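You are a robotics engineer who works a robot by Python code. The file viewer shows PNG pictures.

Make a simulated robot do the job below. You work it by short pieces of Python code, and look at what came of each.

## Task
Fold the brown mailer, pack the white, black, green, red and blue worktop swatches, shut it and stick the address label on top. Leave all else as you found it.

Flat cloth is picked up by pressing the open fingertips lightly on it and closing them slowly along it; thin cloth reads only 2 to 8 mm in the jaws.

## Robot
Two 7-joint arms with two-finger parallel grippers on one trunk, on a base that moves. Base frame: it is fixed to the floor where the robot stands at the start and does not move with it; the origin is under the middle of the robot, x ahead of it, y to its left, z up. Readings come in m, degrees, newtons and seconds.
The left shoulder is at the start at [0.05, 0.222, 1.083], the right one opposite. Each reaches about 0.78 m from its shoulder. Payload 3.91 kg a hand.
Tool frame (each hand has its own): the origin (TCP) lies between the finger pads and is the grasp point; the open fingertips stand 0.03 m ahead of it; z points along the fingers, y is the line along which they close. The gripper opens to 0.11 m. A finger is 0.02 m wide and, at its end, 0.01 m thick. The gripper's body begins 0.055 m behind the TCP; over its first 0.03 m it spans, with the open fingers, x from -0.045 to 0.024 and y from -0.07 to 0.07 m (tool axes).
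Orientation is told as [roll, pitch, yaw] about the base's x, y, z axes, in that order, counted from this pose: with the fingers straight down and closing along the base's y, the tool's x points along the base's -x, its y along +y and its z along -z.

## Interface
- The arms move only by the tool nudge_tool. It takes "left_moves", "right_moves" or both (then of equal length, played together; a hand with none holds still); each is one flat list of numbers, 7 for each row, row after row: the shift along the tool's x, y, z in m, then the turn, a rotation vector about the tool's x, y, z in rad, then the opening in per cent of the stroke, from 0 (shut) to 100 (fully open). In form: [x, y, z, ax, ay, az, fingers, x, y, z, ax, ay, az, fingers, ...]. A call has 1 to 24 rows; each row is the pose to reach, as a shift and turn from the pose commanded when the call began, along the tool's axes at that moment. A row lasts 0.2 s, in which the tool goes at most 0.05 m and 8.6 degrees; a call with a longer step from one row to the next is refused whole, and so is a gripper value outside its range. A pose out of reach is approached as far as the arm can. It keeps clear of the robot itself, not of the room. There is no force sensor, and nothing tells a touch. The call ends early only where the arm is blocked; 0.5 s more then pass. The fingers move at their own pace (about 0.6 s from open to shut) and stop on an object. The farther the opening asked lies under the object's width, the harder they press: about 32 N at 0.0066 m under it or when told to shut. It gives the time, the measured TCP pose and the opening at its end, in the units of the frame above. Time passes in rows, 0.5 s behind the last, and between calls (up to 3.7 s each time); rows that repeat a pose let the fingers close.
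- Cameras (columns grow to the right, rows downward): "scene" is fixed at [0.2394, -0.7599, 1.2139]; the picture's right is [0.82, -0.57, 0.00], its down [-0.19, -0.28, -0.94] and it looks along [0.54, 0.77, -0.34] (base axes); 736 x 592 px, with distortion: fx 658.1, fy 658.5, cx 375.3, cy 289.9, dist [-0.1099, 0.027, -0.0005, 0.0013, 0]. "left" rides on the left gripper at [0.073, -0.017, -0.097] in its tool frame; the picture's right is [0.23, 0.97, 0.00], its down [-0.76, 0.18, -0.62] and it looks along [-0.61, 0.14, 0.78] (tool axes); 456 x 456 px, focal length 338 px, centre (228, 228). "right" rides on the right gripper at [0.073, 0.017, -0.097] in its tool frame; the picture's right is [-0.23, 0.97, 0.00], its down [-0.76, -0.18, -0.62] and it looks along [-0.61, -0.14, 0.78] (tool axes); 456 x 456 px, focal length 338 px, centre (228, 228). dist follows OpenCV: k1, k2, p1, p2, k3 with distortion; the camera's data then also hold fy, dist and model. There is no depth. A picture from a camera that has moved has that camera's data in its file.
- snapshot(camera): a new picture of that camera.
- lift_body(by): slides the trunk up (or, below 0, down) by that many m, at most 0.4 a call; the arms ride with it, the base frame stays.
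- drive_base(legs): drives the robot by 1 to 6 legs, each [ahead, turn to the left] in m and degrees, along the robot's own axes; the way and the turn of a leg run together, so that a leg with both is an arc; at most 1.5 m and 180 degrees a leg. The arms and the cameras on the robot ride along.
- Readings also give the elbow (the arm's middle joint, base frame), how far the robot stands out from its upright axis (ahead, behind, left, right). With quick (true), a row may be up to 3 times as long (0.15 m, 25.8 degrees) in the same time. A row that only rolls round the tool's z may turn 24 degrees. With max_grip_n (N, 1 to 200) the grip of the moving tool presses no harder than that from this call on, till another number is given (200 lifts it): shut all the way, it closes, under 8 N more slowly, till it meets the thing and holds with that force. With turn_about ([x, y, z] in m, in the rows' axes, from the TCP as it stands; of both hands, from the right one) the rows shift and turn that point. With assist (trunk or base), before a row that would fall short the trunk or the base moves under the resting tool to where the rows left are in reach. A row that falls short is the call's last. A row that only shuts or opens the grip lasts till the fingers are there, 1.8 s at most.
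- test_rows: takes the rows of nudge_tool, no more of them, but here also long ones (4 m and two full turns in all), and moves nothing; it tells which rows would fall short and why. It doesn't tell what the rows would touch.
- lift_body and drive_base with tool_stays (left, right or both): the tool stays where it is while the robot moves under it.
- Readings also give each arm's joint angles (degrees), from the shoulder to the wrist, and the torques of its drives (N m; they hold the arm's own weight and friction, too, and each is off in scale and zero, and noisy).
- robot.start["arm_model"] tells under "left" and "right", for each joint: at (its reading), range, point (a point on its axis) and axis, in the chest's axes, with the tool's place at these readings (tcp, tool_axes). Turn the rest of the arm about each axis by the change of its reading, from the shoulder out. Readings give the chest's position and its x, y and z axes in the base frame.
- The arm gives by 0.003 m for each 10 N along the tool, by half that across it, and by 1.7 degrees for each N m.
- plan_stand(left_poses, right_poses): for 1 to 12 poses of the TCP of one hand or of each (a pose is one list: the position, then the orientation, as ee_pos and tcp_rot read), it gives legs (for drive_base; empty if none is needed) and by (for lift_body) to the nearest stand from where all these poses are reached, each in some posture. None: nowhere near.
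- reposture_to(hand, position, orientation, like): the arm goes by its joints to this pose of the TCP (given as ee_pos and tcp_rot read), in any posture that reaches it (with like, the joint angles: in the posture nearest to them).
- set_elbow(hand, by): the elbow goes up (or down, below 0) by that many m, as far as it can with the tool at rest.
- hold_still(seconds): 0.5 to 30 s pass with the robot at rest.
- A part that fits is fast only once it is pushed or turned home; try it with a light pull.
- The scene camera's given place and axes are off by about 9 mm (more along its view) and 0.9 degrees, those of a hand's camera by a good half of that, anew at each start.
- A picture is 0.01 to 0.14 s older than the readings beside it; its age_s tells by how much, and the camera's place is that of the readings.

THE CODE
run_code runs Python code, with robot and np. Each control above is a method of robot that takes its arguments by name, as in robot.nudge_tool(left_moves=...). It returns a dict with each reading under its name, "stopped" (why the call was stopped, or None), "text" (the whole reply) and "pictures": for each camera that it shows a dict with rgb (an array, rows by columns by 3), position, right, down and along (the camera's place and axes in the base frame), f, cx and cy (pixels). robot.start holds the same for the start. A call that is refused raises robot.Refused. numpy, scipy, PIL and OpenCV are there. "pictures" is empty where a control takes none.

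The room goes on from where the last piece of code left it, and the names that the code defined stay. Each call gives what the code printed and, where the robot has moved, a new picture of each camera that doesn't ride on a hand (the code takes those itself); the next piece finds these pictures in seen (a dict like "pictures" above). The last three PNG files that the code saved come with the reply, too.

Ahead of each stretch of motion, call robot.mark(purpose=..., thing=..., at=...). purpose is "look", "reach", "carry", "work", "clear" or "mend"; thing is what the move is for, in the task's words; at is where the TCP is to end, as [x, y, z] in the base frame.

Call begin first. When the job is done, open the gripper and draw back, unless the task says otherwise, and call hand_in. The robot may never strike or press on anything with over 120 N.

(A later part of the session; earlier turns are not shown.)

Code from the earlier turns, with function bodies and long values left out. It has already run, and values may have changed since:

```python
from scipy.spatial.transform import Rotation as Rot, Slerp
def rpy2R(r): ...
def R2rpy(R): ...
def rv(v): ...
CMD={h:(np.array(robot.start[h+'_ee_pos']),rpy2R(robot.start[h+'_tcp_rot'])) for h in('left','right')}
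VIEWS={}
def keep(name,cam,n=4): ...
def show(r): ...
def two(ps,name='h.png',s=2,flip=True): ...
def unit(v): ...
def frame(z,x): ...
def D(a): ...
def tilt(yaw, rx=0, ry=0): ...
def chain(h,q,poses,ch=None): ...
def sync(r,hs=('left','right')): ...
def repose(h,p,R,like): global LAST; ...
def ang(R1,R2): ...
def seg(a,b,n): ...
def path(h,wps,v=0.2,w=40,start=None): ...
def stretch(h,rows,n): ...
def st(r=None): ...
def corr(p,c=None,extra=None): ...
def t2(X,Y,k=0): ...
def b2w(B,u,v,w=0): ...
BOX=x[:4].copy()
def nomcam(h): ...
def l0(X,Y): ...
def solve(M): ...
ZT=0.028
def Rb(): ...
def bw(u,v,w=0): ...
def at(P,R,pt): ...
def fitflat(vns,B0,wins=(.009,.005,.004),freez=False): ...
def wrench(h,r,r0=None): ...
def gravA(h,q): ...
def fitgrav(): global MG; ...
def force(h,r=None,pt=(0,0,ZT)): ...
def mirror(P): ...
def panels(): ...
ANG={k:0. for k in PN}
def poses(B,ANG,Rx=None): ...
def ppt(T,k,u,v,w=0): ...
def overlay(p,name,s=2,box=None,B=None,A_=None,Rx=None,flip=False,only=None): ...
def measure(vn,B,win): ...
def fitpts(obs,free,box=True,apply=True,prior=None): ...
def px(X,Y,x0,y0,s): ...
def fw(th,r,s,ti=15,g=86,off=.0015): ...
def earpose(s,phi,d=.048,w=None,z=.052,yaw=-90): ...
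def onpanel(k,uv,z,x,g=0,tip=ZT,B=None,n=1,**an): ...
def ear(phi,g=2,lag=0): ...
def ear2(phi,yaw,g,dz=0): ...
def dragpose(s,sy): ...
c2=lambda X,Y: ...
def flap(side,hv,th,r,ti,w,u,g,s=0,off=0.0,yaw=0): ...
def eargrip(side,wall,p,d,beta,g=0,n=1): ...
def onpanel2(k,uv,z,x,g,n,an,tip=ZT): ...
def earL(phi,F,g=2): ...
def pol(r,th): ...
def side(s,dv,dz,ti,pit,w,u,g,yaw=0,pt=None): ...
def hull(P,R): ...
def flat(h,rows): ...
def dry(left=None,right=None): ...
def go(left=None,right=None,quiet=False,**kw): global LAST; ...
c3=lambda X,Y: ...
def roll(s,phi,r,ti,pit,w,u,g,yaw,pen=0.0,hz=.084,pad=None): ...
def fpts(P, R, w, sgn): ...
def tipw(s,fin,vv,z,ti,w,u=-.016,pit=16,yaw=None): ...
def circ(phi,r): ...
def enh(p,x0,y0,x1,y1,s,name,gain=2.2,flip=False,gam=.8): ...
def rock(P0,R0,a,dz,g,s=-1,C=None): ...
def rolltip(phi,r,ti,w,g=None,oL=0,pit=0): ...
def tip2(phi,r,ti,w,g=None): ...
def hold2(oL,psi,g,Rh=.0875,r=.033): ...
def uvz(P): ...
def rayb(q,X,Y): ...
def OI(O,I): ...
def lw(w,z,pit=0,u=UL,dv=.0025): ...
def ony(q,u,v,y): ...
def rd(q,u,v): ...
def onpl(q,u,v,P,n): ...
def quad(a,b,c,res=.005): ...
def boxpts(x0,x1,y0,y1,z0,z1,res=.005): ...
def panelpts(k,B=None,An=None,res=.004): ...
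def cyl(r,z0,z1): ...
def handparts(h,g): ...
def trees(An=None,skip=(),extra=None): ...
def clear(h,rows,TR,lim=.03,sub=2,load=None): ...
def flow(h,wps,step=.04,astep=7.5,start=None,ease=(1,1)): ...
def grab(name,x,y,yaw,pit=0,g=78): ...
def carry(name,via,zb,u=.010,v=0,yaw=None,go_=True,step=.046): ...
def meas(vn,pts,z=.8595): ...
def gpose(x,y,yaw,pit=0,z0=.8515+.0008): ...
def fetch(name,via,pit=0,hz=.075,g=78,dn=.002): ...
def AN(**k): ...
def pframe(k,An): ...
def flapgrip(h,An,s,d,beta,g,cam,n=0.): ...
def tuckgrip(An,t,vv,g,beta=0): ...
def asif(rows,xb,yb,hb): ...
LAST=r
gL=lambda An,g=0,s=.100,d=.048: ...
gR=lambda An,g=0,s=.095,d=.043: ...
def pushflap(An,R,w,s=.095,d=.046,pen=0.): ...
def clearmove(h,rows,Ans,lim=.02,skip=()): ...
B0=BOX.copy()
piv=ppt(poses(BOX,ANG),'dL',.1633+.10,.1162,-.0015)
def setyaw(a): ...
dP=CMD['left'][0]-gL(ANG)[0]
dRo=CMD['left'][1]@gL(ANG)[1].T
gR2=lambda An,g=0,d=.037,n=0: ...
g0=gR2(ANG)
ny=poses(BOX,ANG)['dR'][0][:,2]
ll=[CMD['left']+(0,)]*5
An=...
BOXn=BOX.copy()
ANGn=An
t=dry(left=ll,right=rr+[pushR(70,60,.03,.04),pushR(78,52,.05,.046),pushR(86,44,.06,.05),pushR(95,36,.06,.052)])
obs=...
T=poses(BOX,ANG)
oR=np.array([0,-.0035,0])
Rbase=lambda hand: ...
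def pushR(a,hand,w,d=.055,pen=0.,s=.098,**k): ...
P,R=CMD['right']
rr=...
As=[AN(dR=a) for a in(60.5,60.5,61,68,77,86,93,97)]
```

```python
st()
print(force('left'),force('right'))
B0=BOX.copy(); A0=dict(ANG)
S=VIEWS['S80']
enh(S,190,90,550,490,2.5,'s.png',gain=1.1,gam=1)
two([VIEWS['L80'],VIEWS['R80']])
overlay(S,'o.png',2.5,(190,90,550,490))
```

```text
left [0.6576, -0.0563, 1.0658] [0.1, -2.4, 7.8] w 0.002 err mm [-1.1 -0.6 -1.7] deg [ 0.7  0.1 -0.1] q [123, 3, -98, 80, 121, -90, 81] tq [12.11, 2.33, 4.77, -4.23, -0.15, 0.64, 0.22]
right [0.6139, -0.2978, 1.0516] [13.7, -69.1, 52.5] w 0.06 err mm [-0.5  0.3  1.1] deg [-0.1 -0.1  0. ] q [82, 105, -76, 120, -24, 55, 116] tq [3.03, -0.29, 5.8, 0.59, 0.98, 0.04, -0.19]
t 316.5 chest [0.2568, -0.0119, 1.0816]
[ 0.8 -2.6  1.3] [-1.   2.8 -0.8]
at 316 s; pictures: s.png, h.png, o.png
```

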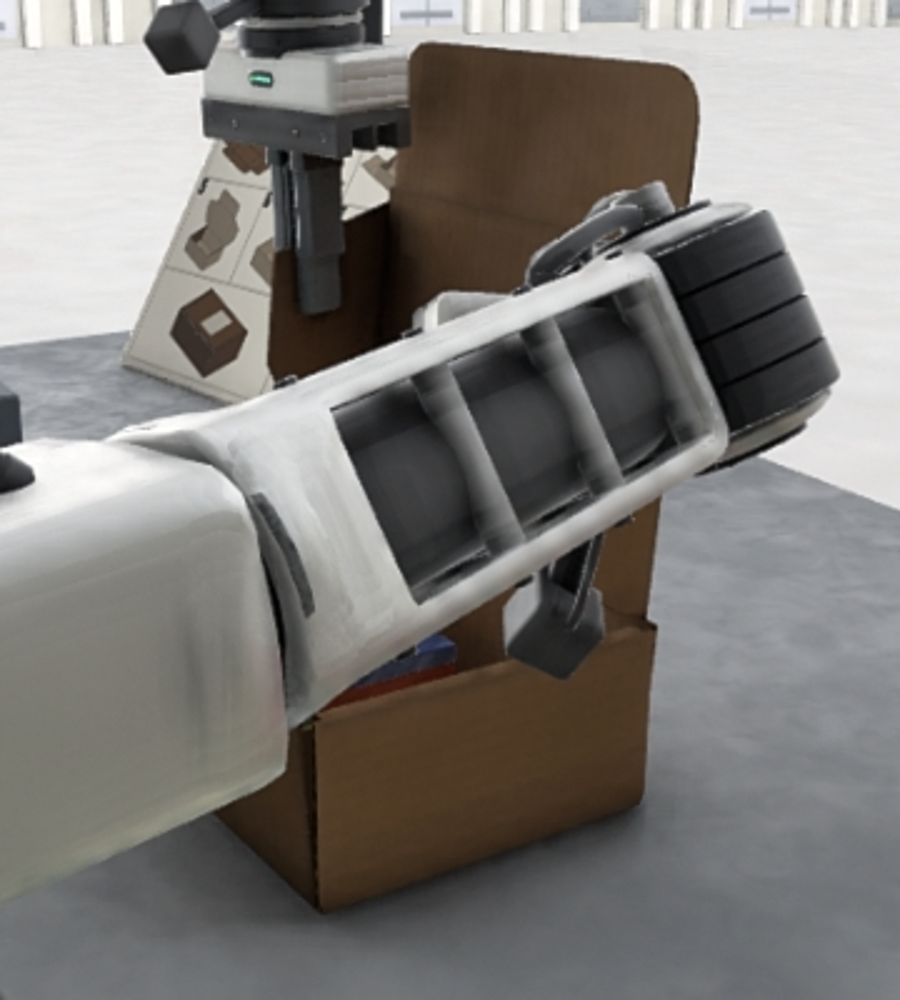

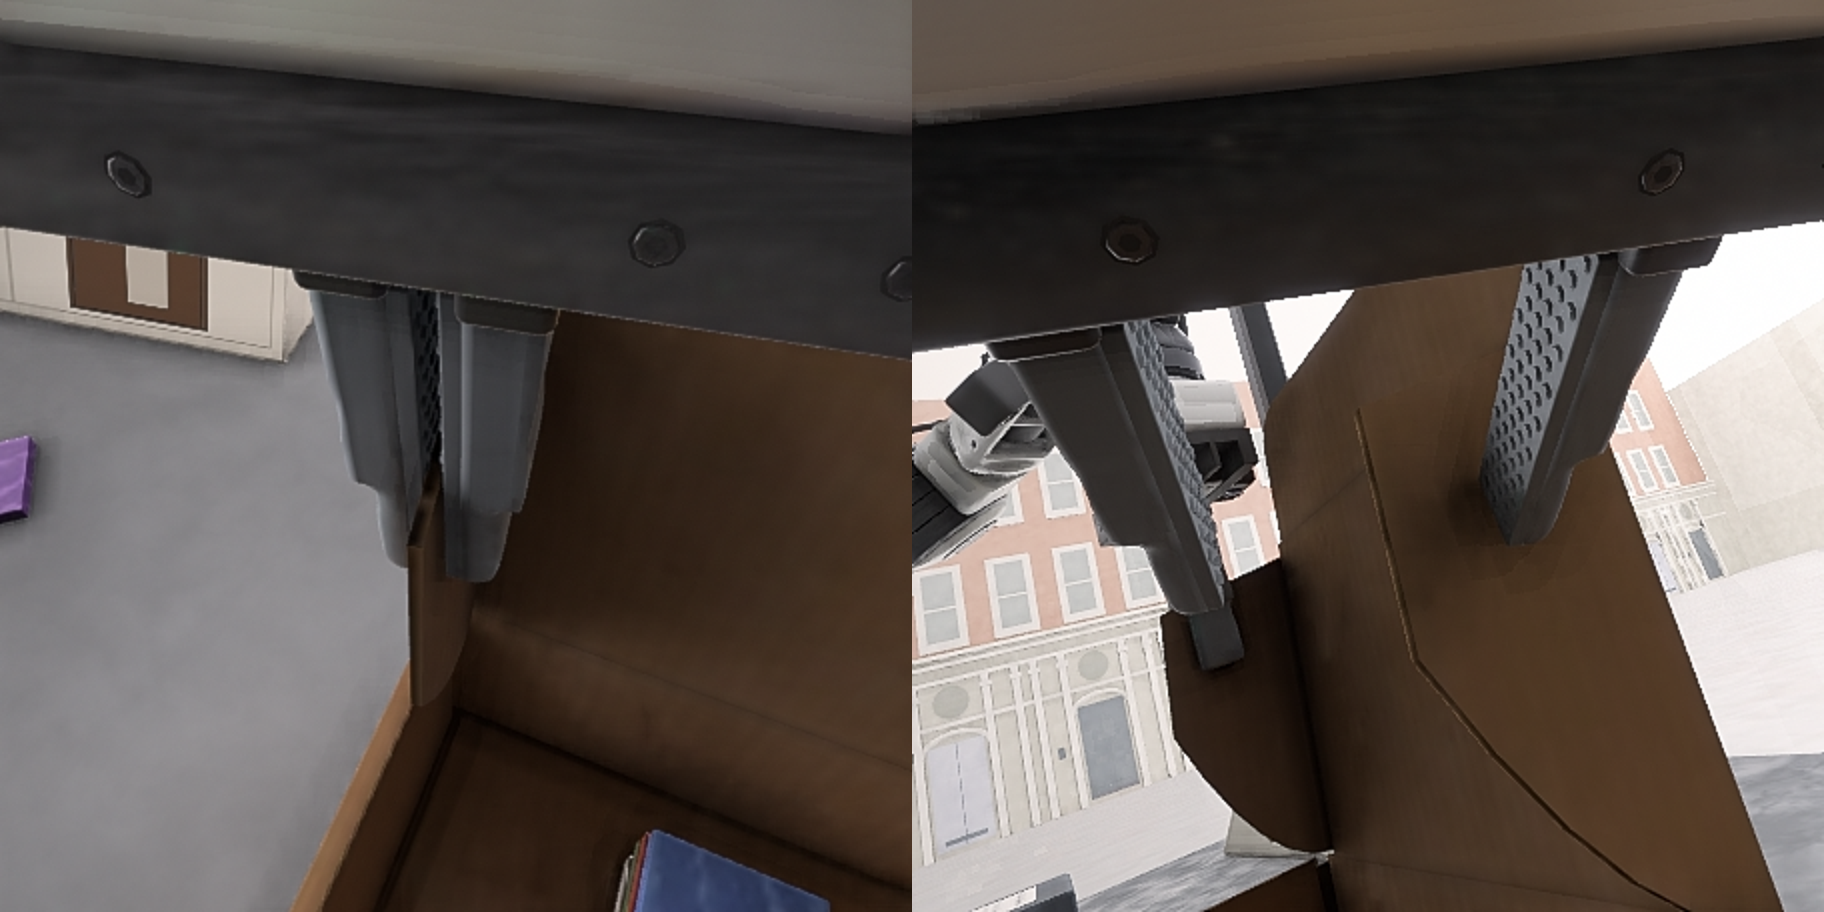

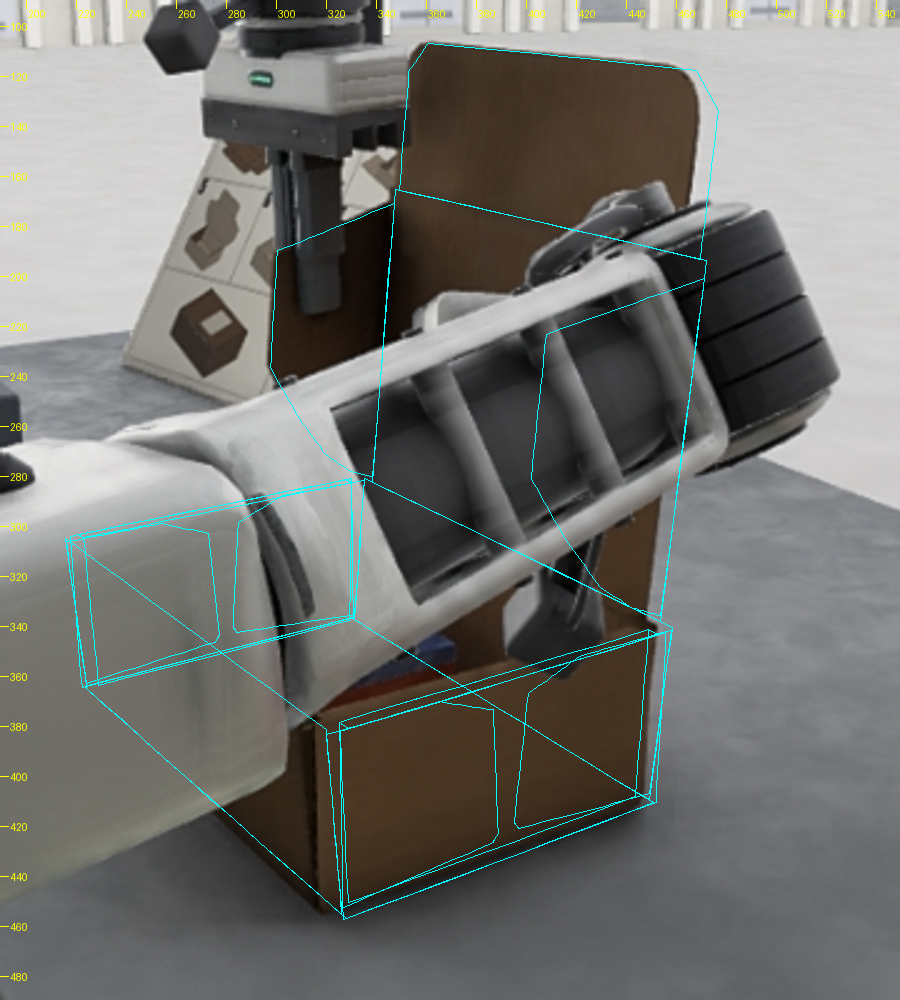

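```python
sp=lambda X,Y: px(X,Y,190,90,2.5)
obs=[('S80','base',(-.0807,-.130,-.0015),sp(322,912)),('S80','base',(.0807,-.130,-.0015),sp(645,805)),('S80','oR',(.082,-.2097,-.003),sp(655,628)),
('R80','dR',(.291,-.1903,-.0015),t2(447,410)),('R80','dR',(.232,-.1903,-.0015),t2(503,660)),('L80','dL',(.291,.1903,-.0015),t2(415,545)),('L80','dL',(.232,.1903,-.0015),t2(417,705)),
('R80','dL',(.314,.1162,-.0015),t2(1281-912,560)),('L80','base',(.079,.119,0),t2(457,712)),('R80','lid',(.1633,.1162,0),t2(1332-912,855)),
('S80','tuck',(.397,.097,-.0015),sp(432,42)),('S80','tuck',(.397,-.097,-.0015),sp(678,64))]
fitpts(obs,['dL','dR','B'],apply=False)
fitpts(obs,['dL','dR','B','lid'],apply=False)
```

```text
{'dL': np.float64(99.6), 'dR': np.float64(90.2), 'B': np.float64(84.6)} [ 0.6065 -0.1617  0.8545 -0.0267] yaw -1.53 res [  0.5   3.   -1.7   1.8  -0.8   3.2   0.4  -0.8  -3.6 -10.7  -0.4   0.6   0.7  -1.2  -0.4  -1.1   1.5   1.9  -2.3  -1.5  -1.2   0.4   2.4   2.5]
{'dL': np.float64(100.6), 'dR': np.float64(89.8), 'B': np.float64(86.8), 'lid': np.float64(-2.8)} [ 0.6085 -0.1606  0.8545 -0.0259] yaw -1.48 res [ 1.7  1.9 -1.   0.8 -0.   2.4  1.3  0.2 -1.1 -9.1 -0.7  2.   1.  -1.6 -0.  -1.3  2.   4.2 -0.5 -1.7 -1.2  0.3  2.3  2.4]
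at 316 s; pictures: none, as the robot has not moved
```

```python
fitpts(obs,['dL','dR','B'],apply=True)
overlay(VIEWS['R80'],'r.png',2,flip=True); overlay(VIEWS['L80'],'l.png',2,flip=True); overlay(S,'o.png',2.5,(190,90,550,490))
T=poses(BOX,ANG)
P,R=CMD['right']; P=np.array(LAST['right_ee_pos']);R=rpy2R(LAST['right_tcp_rot'])
for sy in (1,-1):
  for xx in(-.008,.008):
    tip=P+R@[xx,sy*.03,ZT]; print(sy,xx,tip.round(4),'in dR',((tip-T['dR'][1])@T['dR'][0]-[.1633,-.1162,0]).round(4))
P=np.array(LAST['left_ee_pos']);R=rpy2R(LAST['left_tcp_rot']); tip=P+R@[0,0,ZT]; print('L in dL',((tip-T['dL'][1])@T['dL'][0]-[.1633,.1162,0]).round(4))
print(gL(ANG)[0]-CMD['left'][0],ang(gL(ANG)[1],CMD['left'][1]),np.degrees(Rot.from_matrix(gL(ANG)[1]@CMD['left'][1].T).as_rotvec()))
```

```text
{'dL': np.float64(99.6), 'dR': np.float64(90.2), 'B': np.float64(84.6)} [ 0.6065 -0.1617  0.8545 -0.0267] yaw -1.53 res [  0.5   3.   -1.7   1.8  -0.8   3.2   0.4  -0.8  -3.6 -10.7  -0.4   0.6   0.7  -1.2  -0.4  -1.1   1.5   1.9  -2.3  -1.5  -1.2   0.4   2.4   2.5]
1 -0.008 [ 0.5987 -0.2589  1.0519] in dR [ 0.1073 -0.1044  0.0185]
1 0.008 [ 0.5952 -0.2634  1.037 ] in dR [ 0.0921 -0.1063  0.0139]
-1 -0.008 [ 0.653  -0.2838  1.0468] in dR [ 0.1074 -0.0491 -0.0048]
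-1 0.008 [ 0.6495 -0.2883  1.0319] in dR [ 0.0922 -0.051  -0.0095]
L in dL [0.0984 0.0495 0.001 ]
[ 0.0003  0.0007 -0.0002] 1.5128277291769467 [ 1.5023 -0.067   0.1653]
at 316 s; pictures: r.png, l.png, o.png
```

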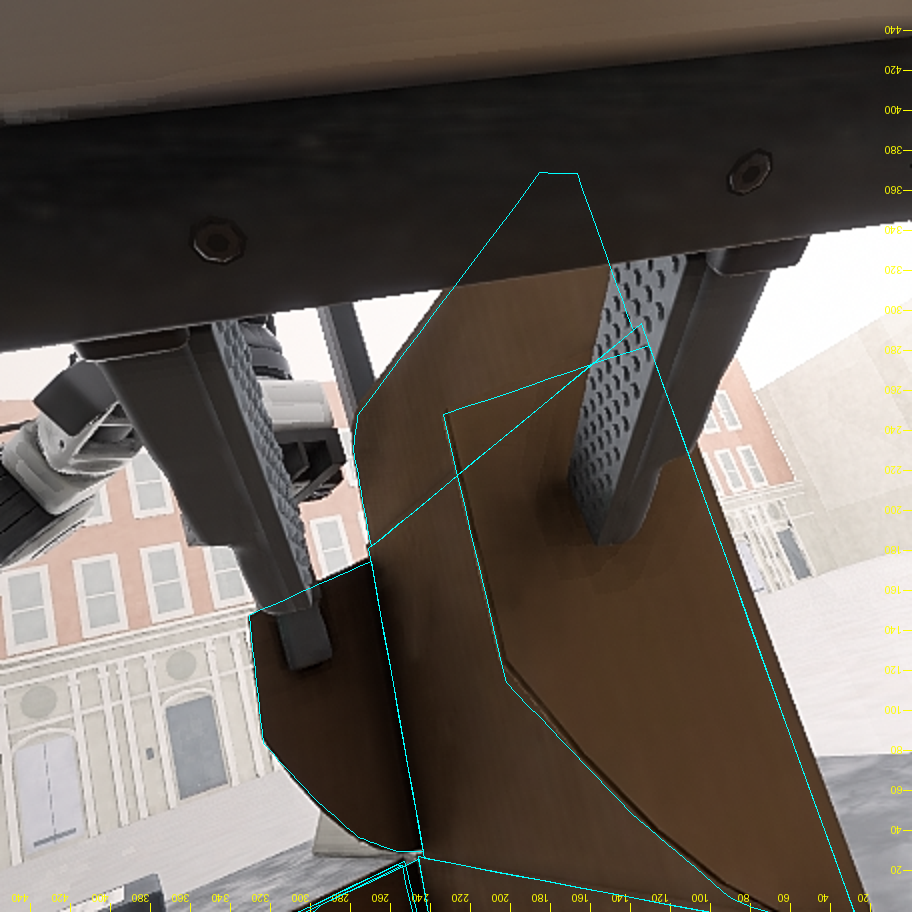

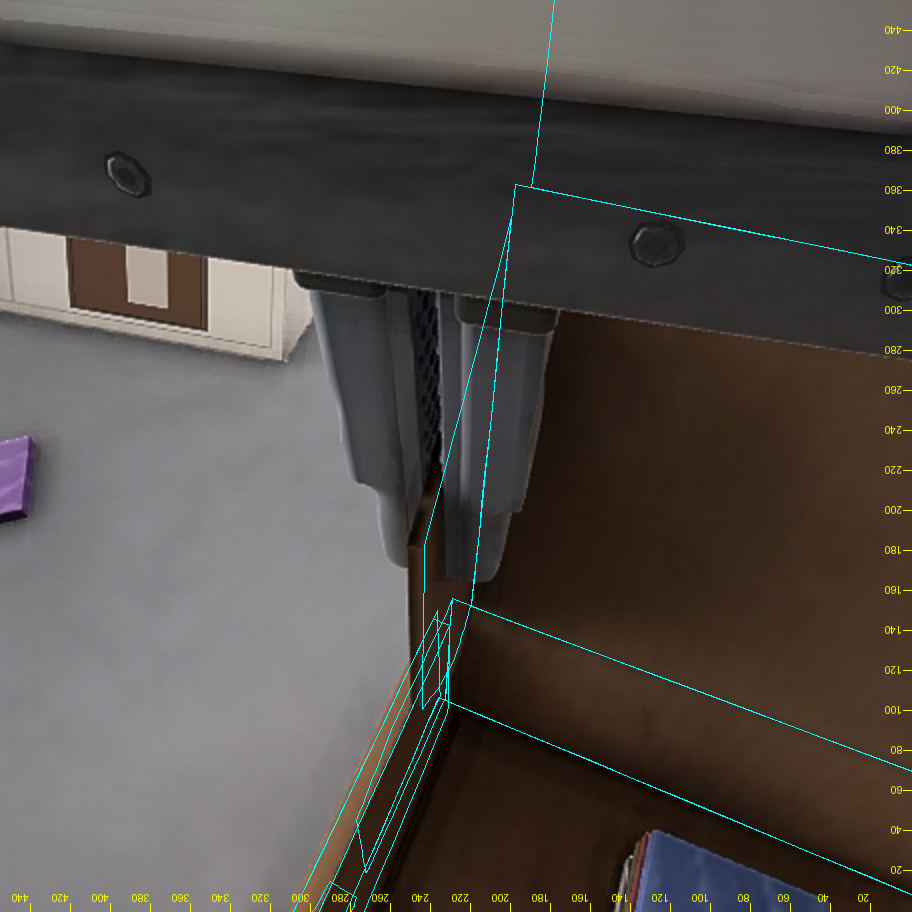

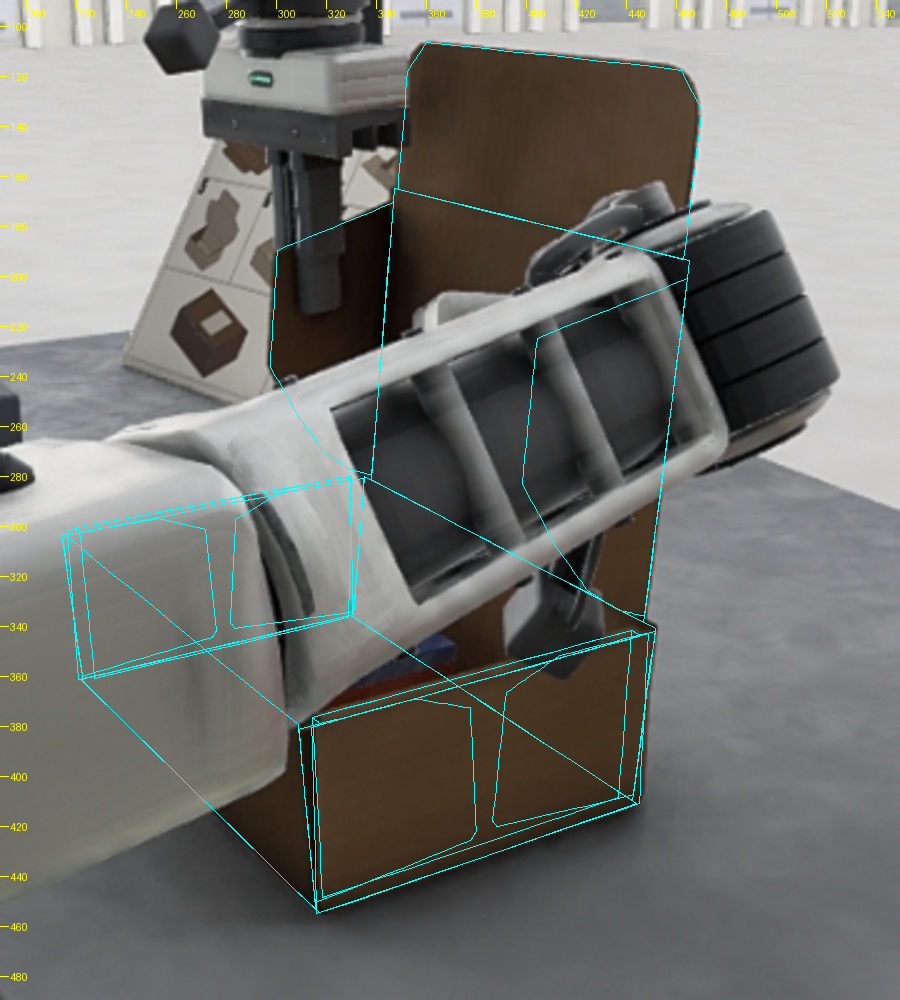

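```python
oR=np.zeros(3)
p=pushR(ANG['dR'],25,.06,d=.05); print('right cmd - model',CMD['right'][0]-p[0],ang(p[1],CMD['right'][1]))
oR0=CMD['right'][0]-p[0]; oR=np.array([0,oR0[1],0])
oL=CMD['left'][0]-gL(ANG)[0]
def gLo(An,g=0):
    p=gL(An,g); return (p[0]+oL,p[1],p[2])
def pushR2(a,hand,w,d=.05,pen=0.,s=.098,follow=.6,**k):
    An=AN(dR=a,**k); R=flapgrip('right',AN(dR=hand,B=An['B'],lid=An['lid']*follow),.1,.03,72,0,1)[1]
    p=pushflap(An,R,w,s=s,d=d,pen=pen+.0012); return (p[0]+oR,p[1],p[2])
for follow in(0,.5,1):
    seq=[(86.5,0,93,25),(89.5,0,96,24),(89.5,5,98,22),(89.5,12,98,20),(89.5,19,98,18),(89.5,26,98,15),(89.5,33,98,12),(89.5,40,98,10),(89.5,45,98,10),(89.5,48,98,10)]
    Ans=[AN(B=b,lid=l,dR=a,dL=98) for b,l,a,h_ in seq]
    RL=[gLo(An) for An in Ans]; RR=[pushR2(a,h_,.06,B=b,lid=l,follow=follow) for b,l,a,h_ in seq]
    print('follow',follow); dry(RL,RR); clearmove('right',RR,Ans,lim=.025)
clearmove('left',RL,Ans,lim=.025)
print([r[0].round(3).tolist() for r in RL[-2:]],R2rpy(RL[-1][1]))
```

```text
right cmd - model [ 0.0008 -0.003   0.0006] 1.9281769543410008
follow 0
dry 10 rows: every row is in reach
right {'f-|dR': (4, 7), 'f+|dR': (21, 9), 'f-|walls': (18, 9), 'f+|walls': (20, 9)}
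follow 0.5
dry 10 rows: every row is in reach
right {'f-|dR': (4, 4), 'f+|walls': (1, 9), 'cam|table': (15, 9), 'f-|walls': (19, 9)}
follow 1
dry 10 rows: every row is in reach
right {'f-|dR': (4, 7), 'f+|walls': (0, 8), 'cam|table': (1, 9), 'f-|walls': (21, 9)}
left {'body|tuck': (12, 9), 'f+|dL': (2, 9), 'f-|dL': (5, 0), 'f+|walls': (22, 9)}
[[0.564, -0.052, 0.991], [0.562, -0.052, 0.984]] [-10.2506 -54.7877  12.2983]
at 316 s; pictures: scene
```

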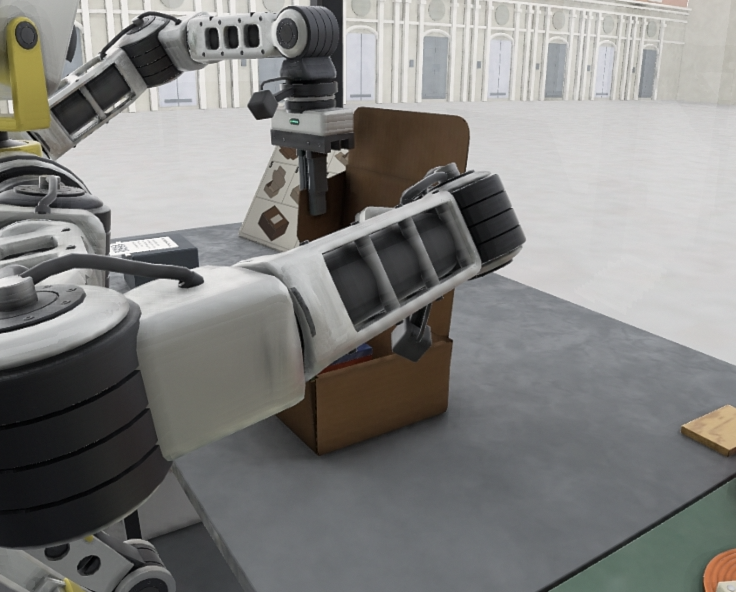

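```python
seq=[(86.5,0,93,25),(89,0,96,24),(89.5,4,98,22),(89.5,10,98,20),(89.5,16,98,18),(89.5,21,98,17)]
Ans=[AN(B=b,lid=l,dR=a,dL=98) for b,l,a,h_ in seq]
RL=[gLo(An) for An in Ans]; RR=[pushR2(a,h_,.06,B=b,lid=l,follow=0) for b,l,a,h_ in seq]
robot.mark(purpose='work',thing='brown mailer lid',at=RL[-1][0].tolist())
go(RL,RR); print(force('left'),force('right'))
ANG.update(Ans[-1])
L=keep('L81','left');R_=keep('R81','right');S=keep('S81','scene')
overlay(R_,'r.png',2,flip=True); overlay(L,'l.png',2,flip=True); overlay(S,'o.png',2.5,(190,90,550,490))
```

```text
left [0.5964, -0.0506, 1.0362] [-2.9, -28.2, 7.5] w 0.002 err mm [-1.2  2.  -1.2] deg [0.2 0.1 0.2] q [136, 5, -101, 112, 103, -75, 110] tq [9.64, 1.92, 5.32, -4.5, -0.56, 0.58, 0.16]
right [0.5664, -0.2963, 1.0198] [2.0, -71.5, 69.8] w 0.0597 err mm [-0.1 -0.4  1.1] deg [-0.3  0.3  0.2] q [84, 113, -86, 125, -19, 59, 99] tq [1.62, 0.1, 5.27, 0.69, 0.88, -0.01, -0.08]
t 318.1 chest [0.2578, -0.0125, 1.0804]
[-2.1 -3.6  1.6] [ 0.1  2.2 -1.3]
at 318 s; pictures: scene, r.png, l.png, o.png
```

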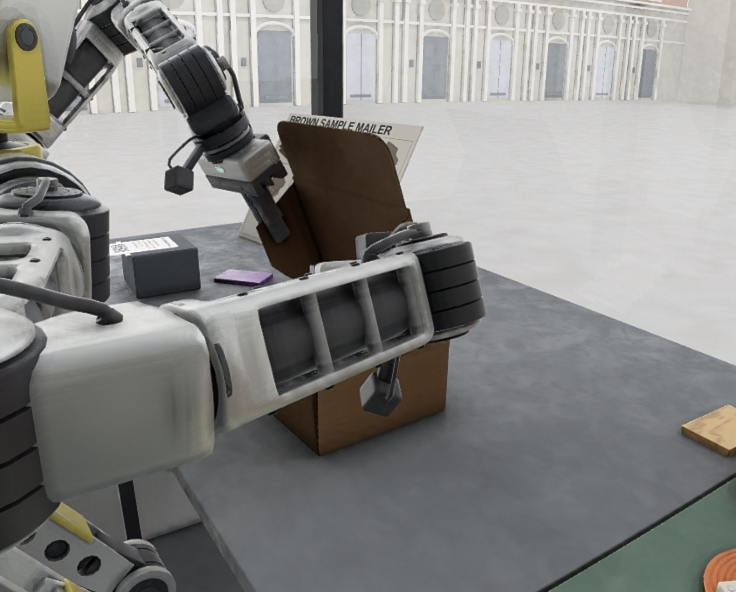

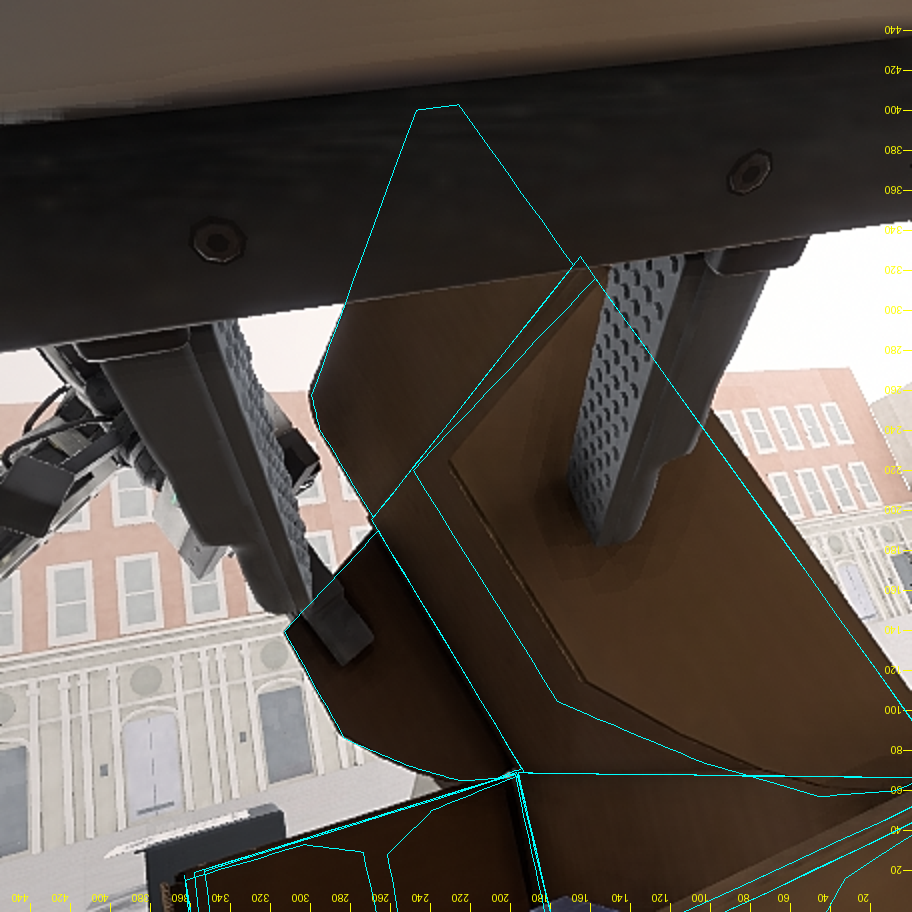

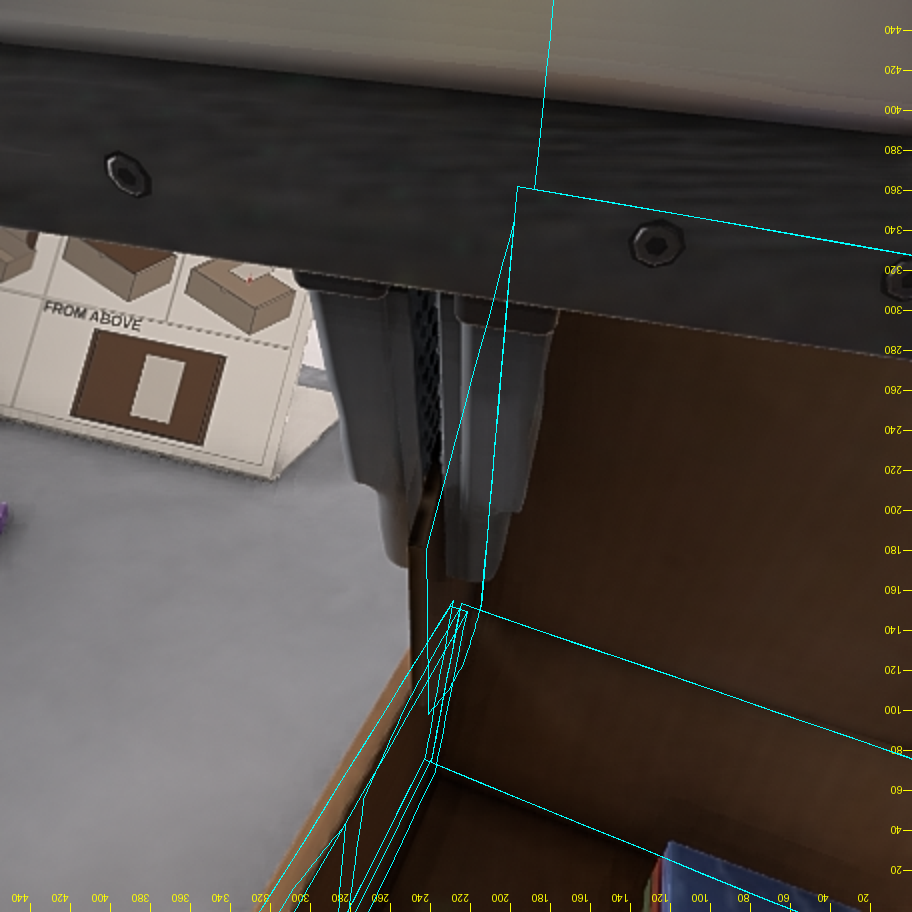

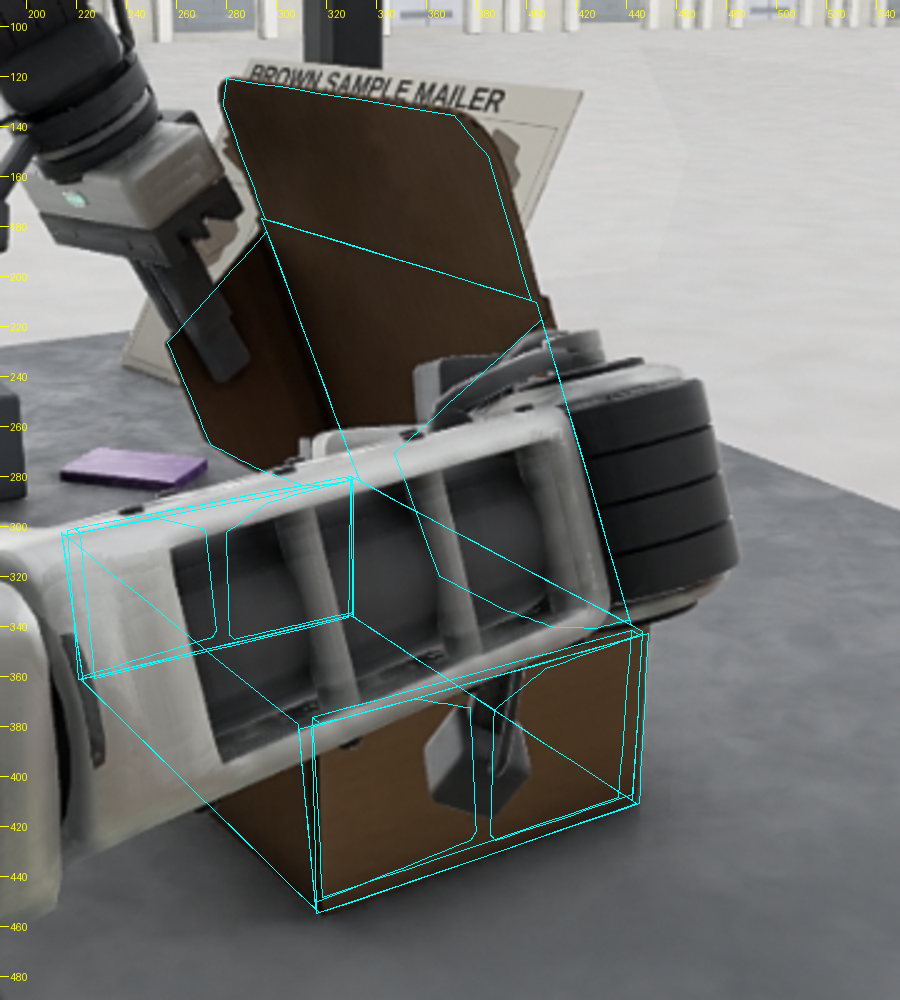

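```python
obs=[('S81','base',(-.0807,-.130,-.0015),sp(323,912)),('S81','base',(.0807,-.130,-.0015),sp(645,805)),
('R81','dR',(.291,-.1903,-.0015),t2(450,459)),('R81','dR',(.232,-.1903,-.0015),t2(583,682)),('L81','dL',(.291,.1903,-.0015),t2(415,545)),('L81','dL',(.232,.1903,-.0015),t2(417,705)),
('R81','dL',(.314,.1162,-.0015),t2(376,530)),('R81','dL',(.291,.1903,-.0015),t2(285,632)),('R81','dL',(.232,.1903,-.0015),t2(342,737)),('L81','base',(.079,.119,0),t2(432,772)),('R81','lid',(.1633,.1162,0),t2(512,775)),
('S81','tuck',(.397,.097,-.0015),sp(232,78)),('S81','lid',(.3214,-.1162,-.003),sp(549,297)),('S81','dL',(.291,.1903,-.0015),sp(166,342))]
fitpts(obs,['dL','dR','B','lid'],apply=False)
enh(R_,0,0,300,300,3.5,'r.png',gain=2.2,flip=True)
enh(L,150,0,350,260,4,'l.png',gain=2.5,flip=True)
```

```text
{'dL': np.float64(98.0), 'dR': np.float64(95.3), 'B': np.float64(88.2), 'lid': np.float64(21.9)} [ 0.6069 -0.1602  0.8545 -0.0014] yaw -0.08 res [ 3.5  2.2 -1.3 -0.5  5.   0.1 -0.8 -5.4  0.   1.8 -0.1 -2.1 -0.4 -1.2  0.6  0.8 -0.3 -0.5  0.6  0.1 -4.1  0.8 -0.5 -0.9  1.3 -0.7 -0.  -0.8]
at 318 s; pictures: r.png, l.png
```

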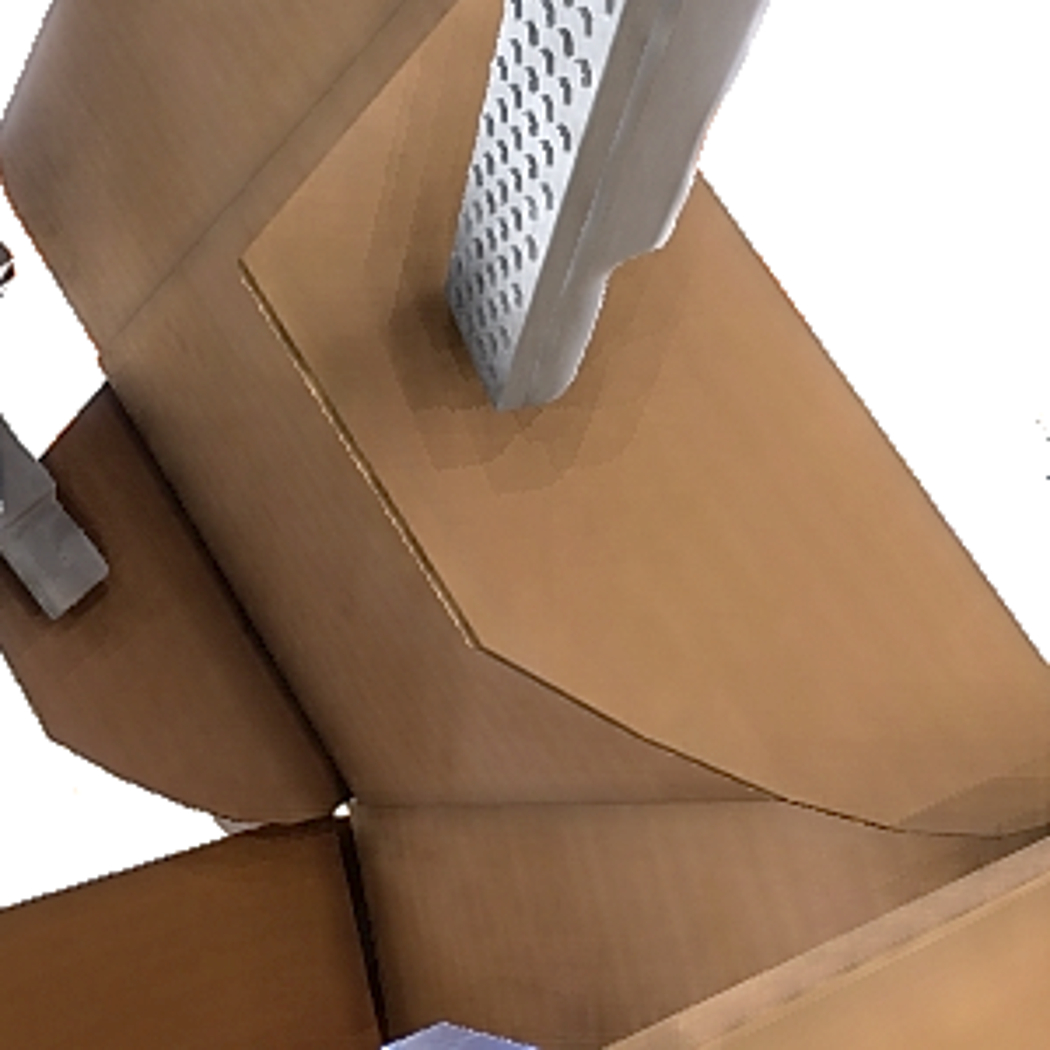

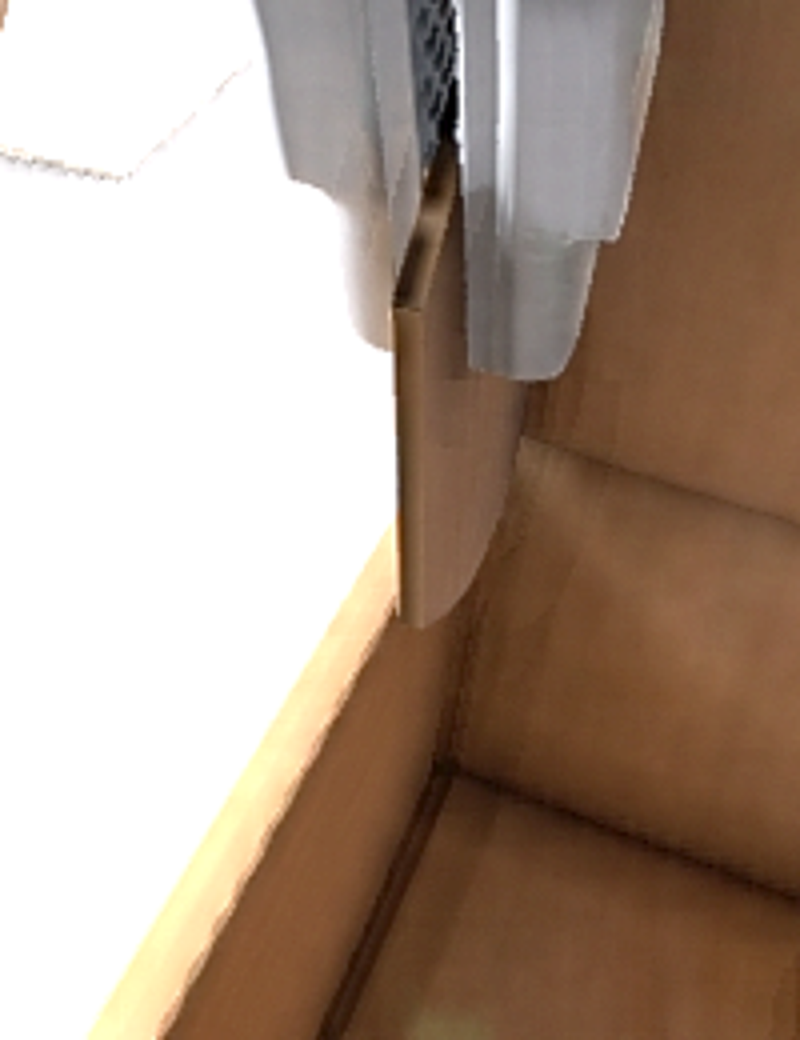

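```python
seq=[(89.5,22,101,16,99.5),(89.5,25,103,15,100),(89.5,30,103,13,100),(89.5,35,103,11,100)]
Ans=[AN(B=b,lid=l,dR=a,dL=dl) for b,l,a,h_,dl in seq]
RL=[gLo(An) for An in Ans]; RR=[pushR2(a,h_,.06,B=b,lid=l,follow=0) for b,l,a,h_,dl in seq]
robot.mark(purpose='work',thing='brown mailer lid',at=RL[-1][0].tolist())
go(RL,RR); print(force('left'),force('right'))
ANG.update(Ans[-1]); ANG['dR']=100
L=keep('L82','left');R_=keep('R82','right');S=keep('S82','scene')
enh(R_,0,0,456,330,2.6,'r.png',gain=2.2,flip=True)
enh(L,150,0,350,260,4,'l.png',gain=2.5,flip=True); overlay(S,'o.png',2.5,(190,90,550,490))
```

```text
left [0.5753, -0.0533, 1.0121] [-7.0, -41.5, 11.6] w 0.002 err mm [-0.7  0.5  0. ] deg [0.4 0.4 0.2] q [142, -3, -104, 123, 90, -73, 132] tq [7.44, 3.33, 3.09, -4.06, -0.52, -0.03, 0.35]
right [0.5535, -0.2959, 0.997] [1.5, -71.7, 76.0] w 0.0597 err mm [ 0.6 -0.3  0.2] deg [-0.2  0.  -0. ] q [83, 111, -90, 123, -18, 63, 92] tq [1.24, 0.86, 5.41, 1.34, 0.95, 0.12, -0.09]
t 319.4 chest [0.2582, -0.0117, 1.0814]
[ 0.  -1.9 -2.2] [-0.2  2.7 -1.3]
at 319 s; pictures: scene, r.png, l.png, o.png
```

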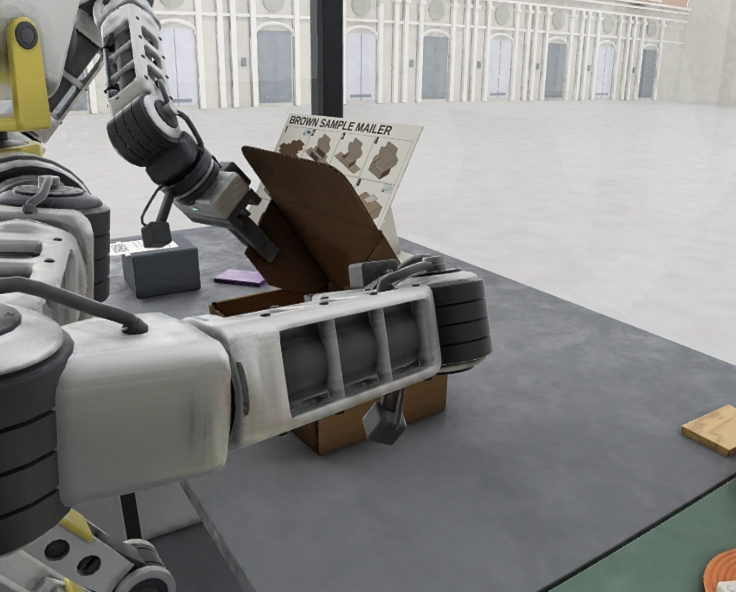

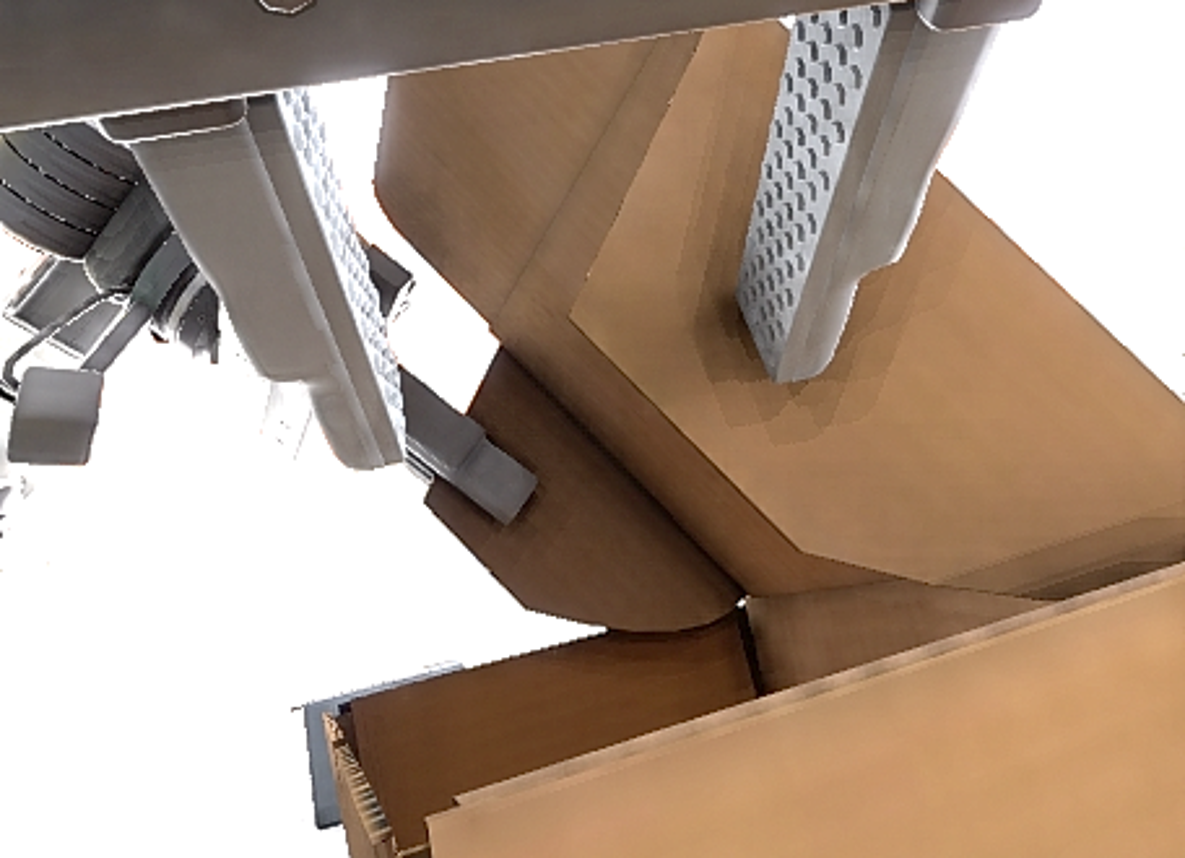

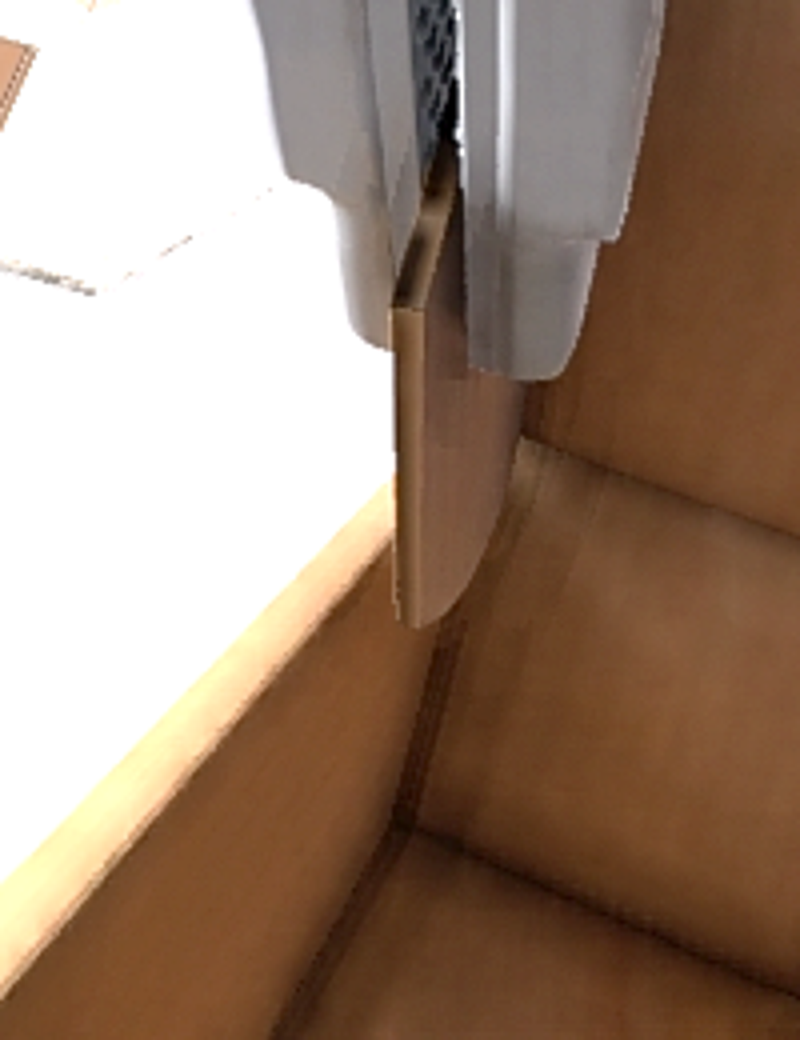

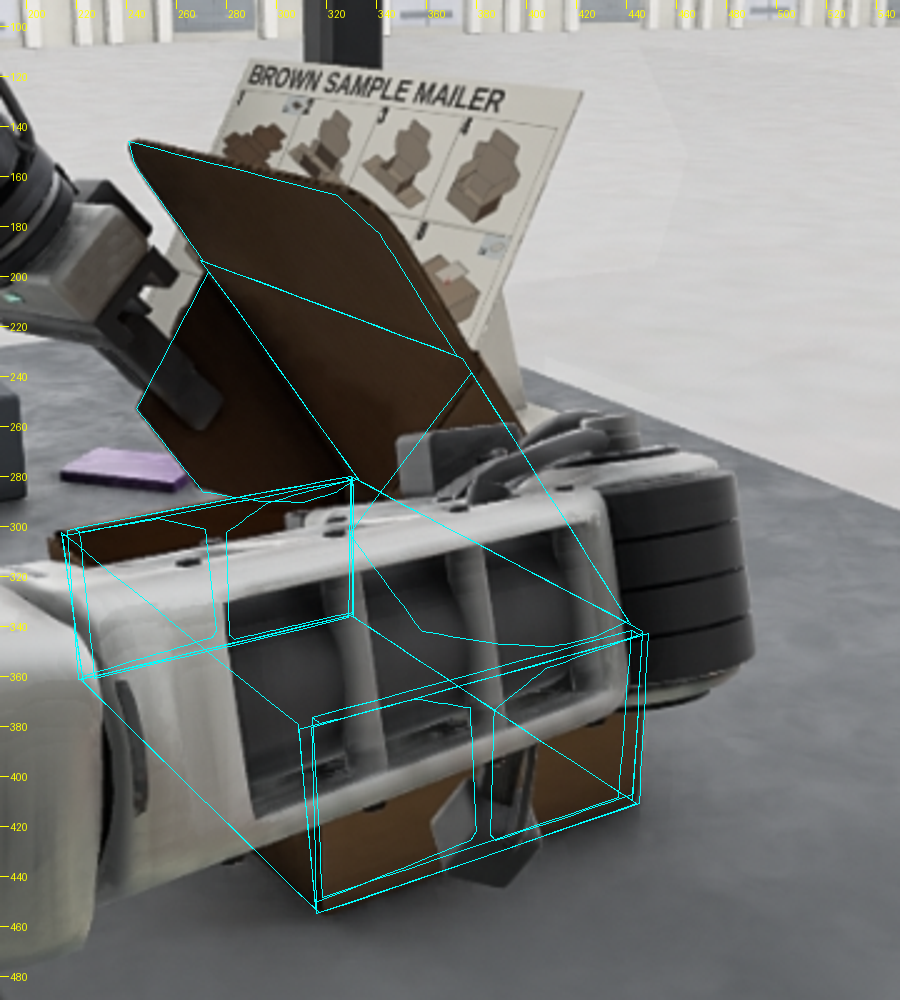

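```python
rp=lambda X,Y: (455.5-X/2.6,329.5-Y/2.6)
lp=lambda X,Y: (349.5-X/4,259.5-Y/4)
obs=[('S82','base',(-.0807,-.130,-.0015),sp(323,912)),('S82','base',(.0807,-.130,-.0015),sp(645,805)),('S82','F',(-.1639,.124,-.003),sp(49,537)),
('R82','dR',(.291,-.1903,-.0015),rp(570,316)),('R82','dR',(.232,-.1903,-.0015),rp(802,550)),('L82','dL',(.291,.1903,-.0015),lp(406,307)),
('R82','dL',(.314,.1162,-.0015),rp(502,345)),('R82','dL',(.291,.1903,-.0015),rp(426,500)),('R82','dL',(.232,.1903,-.0015),rp(527,608)),('L82','base',(.079,.119,0),lp(405,832)),('R82','lid',(.1633,.1162,0),rp(745,597)),
('R82','F',(-.1639,.124,-.003),rp(324,713)),('R82','oR',(-.082,-.2097,-.003),rp(428,816)),
('S82','tuck',(.397,.097,-.0015),sp(133,140)),('S82','lid',(.3214,-.1162,-.003),sp(477,351)),('S82','dL',(.291,.1903,-.0015),sp(137,408))]
Bp=BOX.copy(); Ap=dict(ANG)
fitpts(obs,['dL','dR','B','lid','F'],apply=True)
overlay(VIEWS['R82'],'r.png',2,flip=True); overlay(VIEWS['S82'],'o.png',2.5,(190,90,550,490))
print(gL(ANG)[0]-CMD['left'][0],np.degrees(Rot.from_matrix(gL(ANG)[1]@CMD['left'][1].T).as_rotvec()))
```

```text
{'dL': np.float64(100.2), 'dR': np.float64(99.9), 'B': np.float64(86.1), 'lid': np.float64(37.9), 'F': np.float64(86.5)} [ 0.6048 -0.1605  0.8545  0.0017] yaw 0.1 res [ 2.4  2.9 -2.3 -0.  -0.5 -0.2  5.5 -0.2 -0.4 -5.2 -0.1  0.1 -0.2  0.3  2.5  0.4 -0.4 -1.4  4.3  1.9 -3.4  0.7  0.   1.4 -0.4 -6.   0.8 -0.9  2.1 -0.8 -0.2
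 -0.5]
[0.0009 0.0008 0.0005] [-0.0846  0.4166  1.76  ]
at 319 s; pictures: r.png, o.png
```

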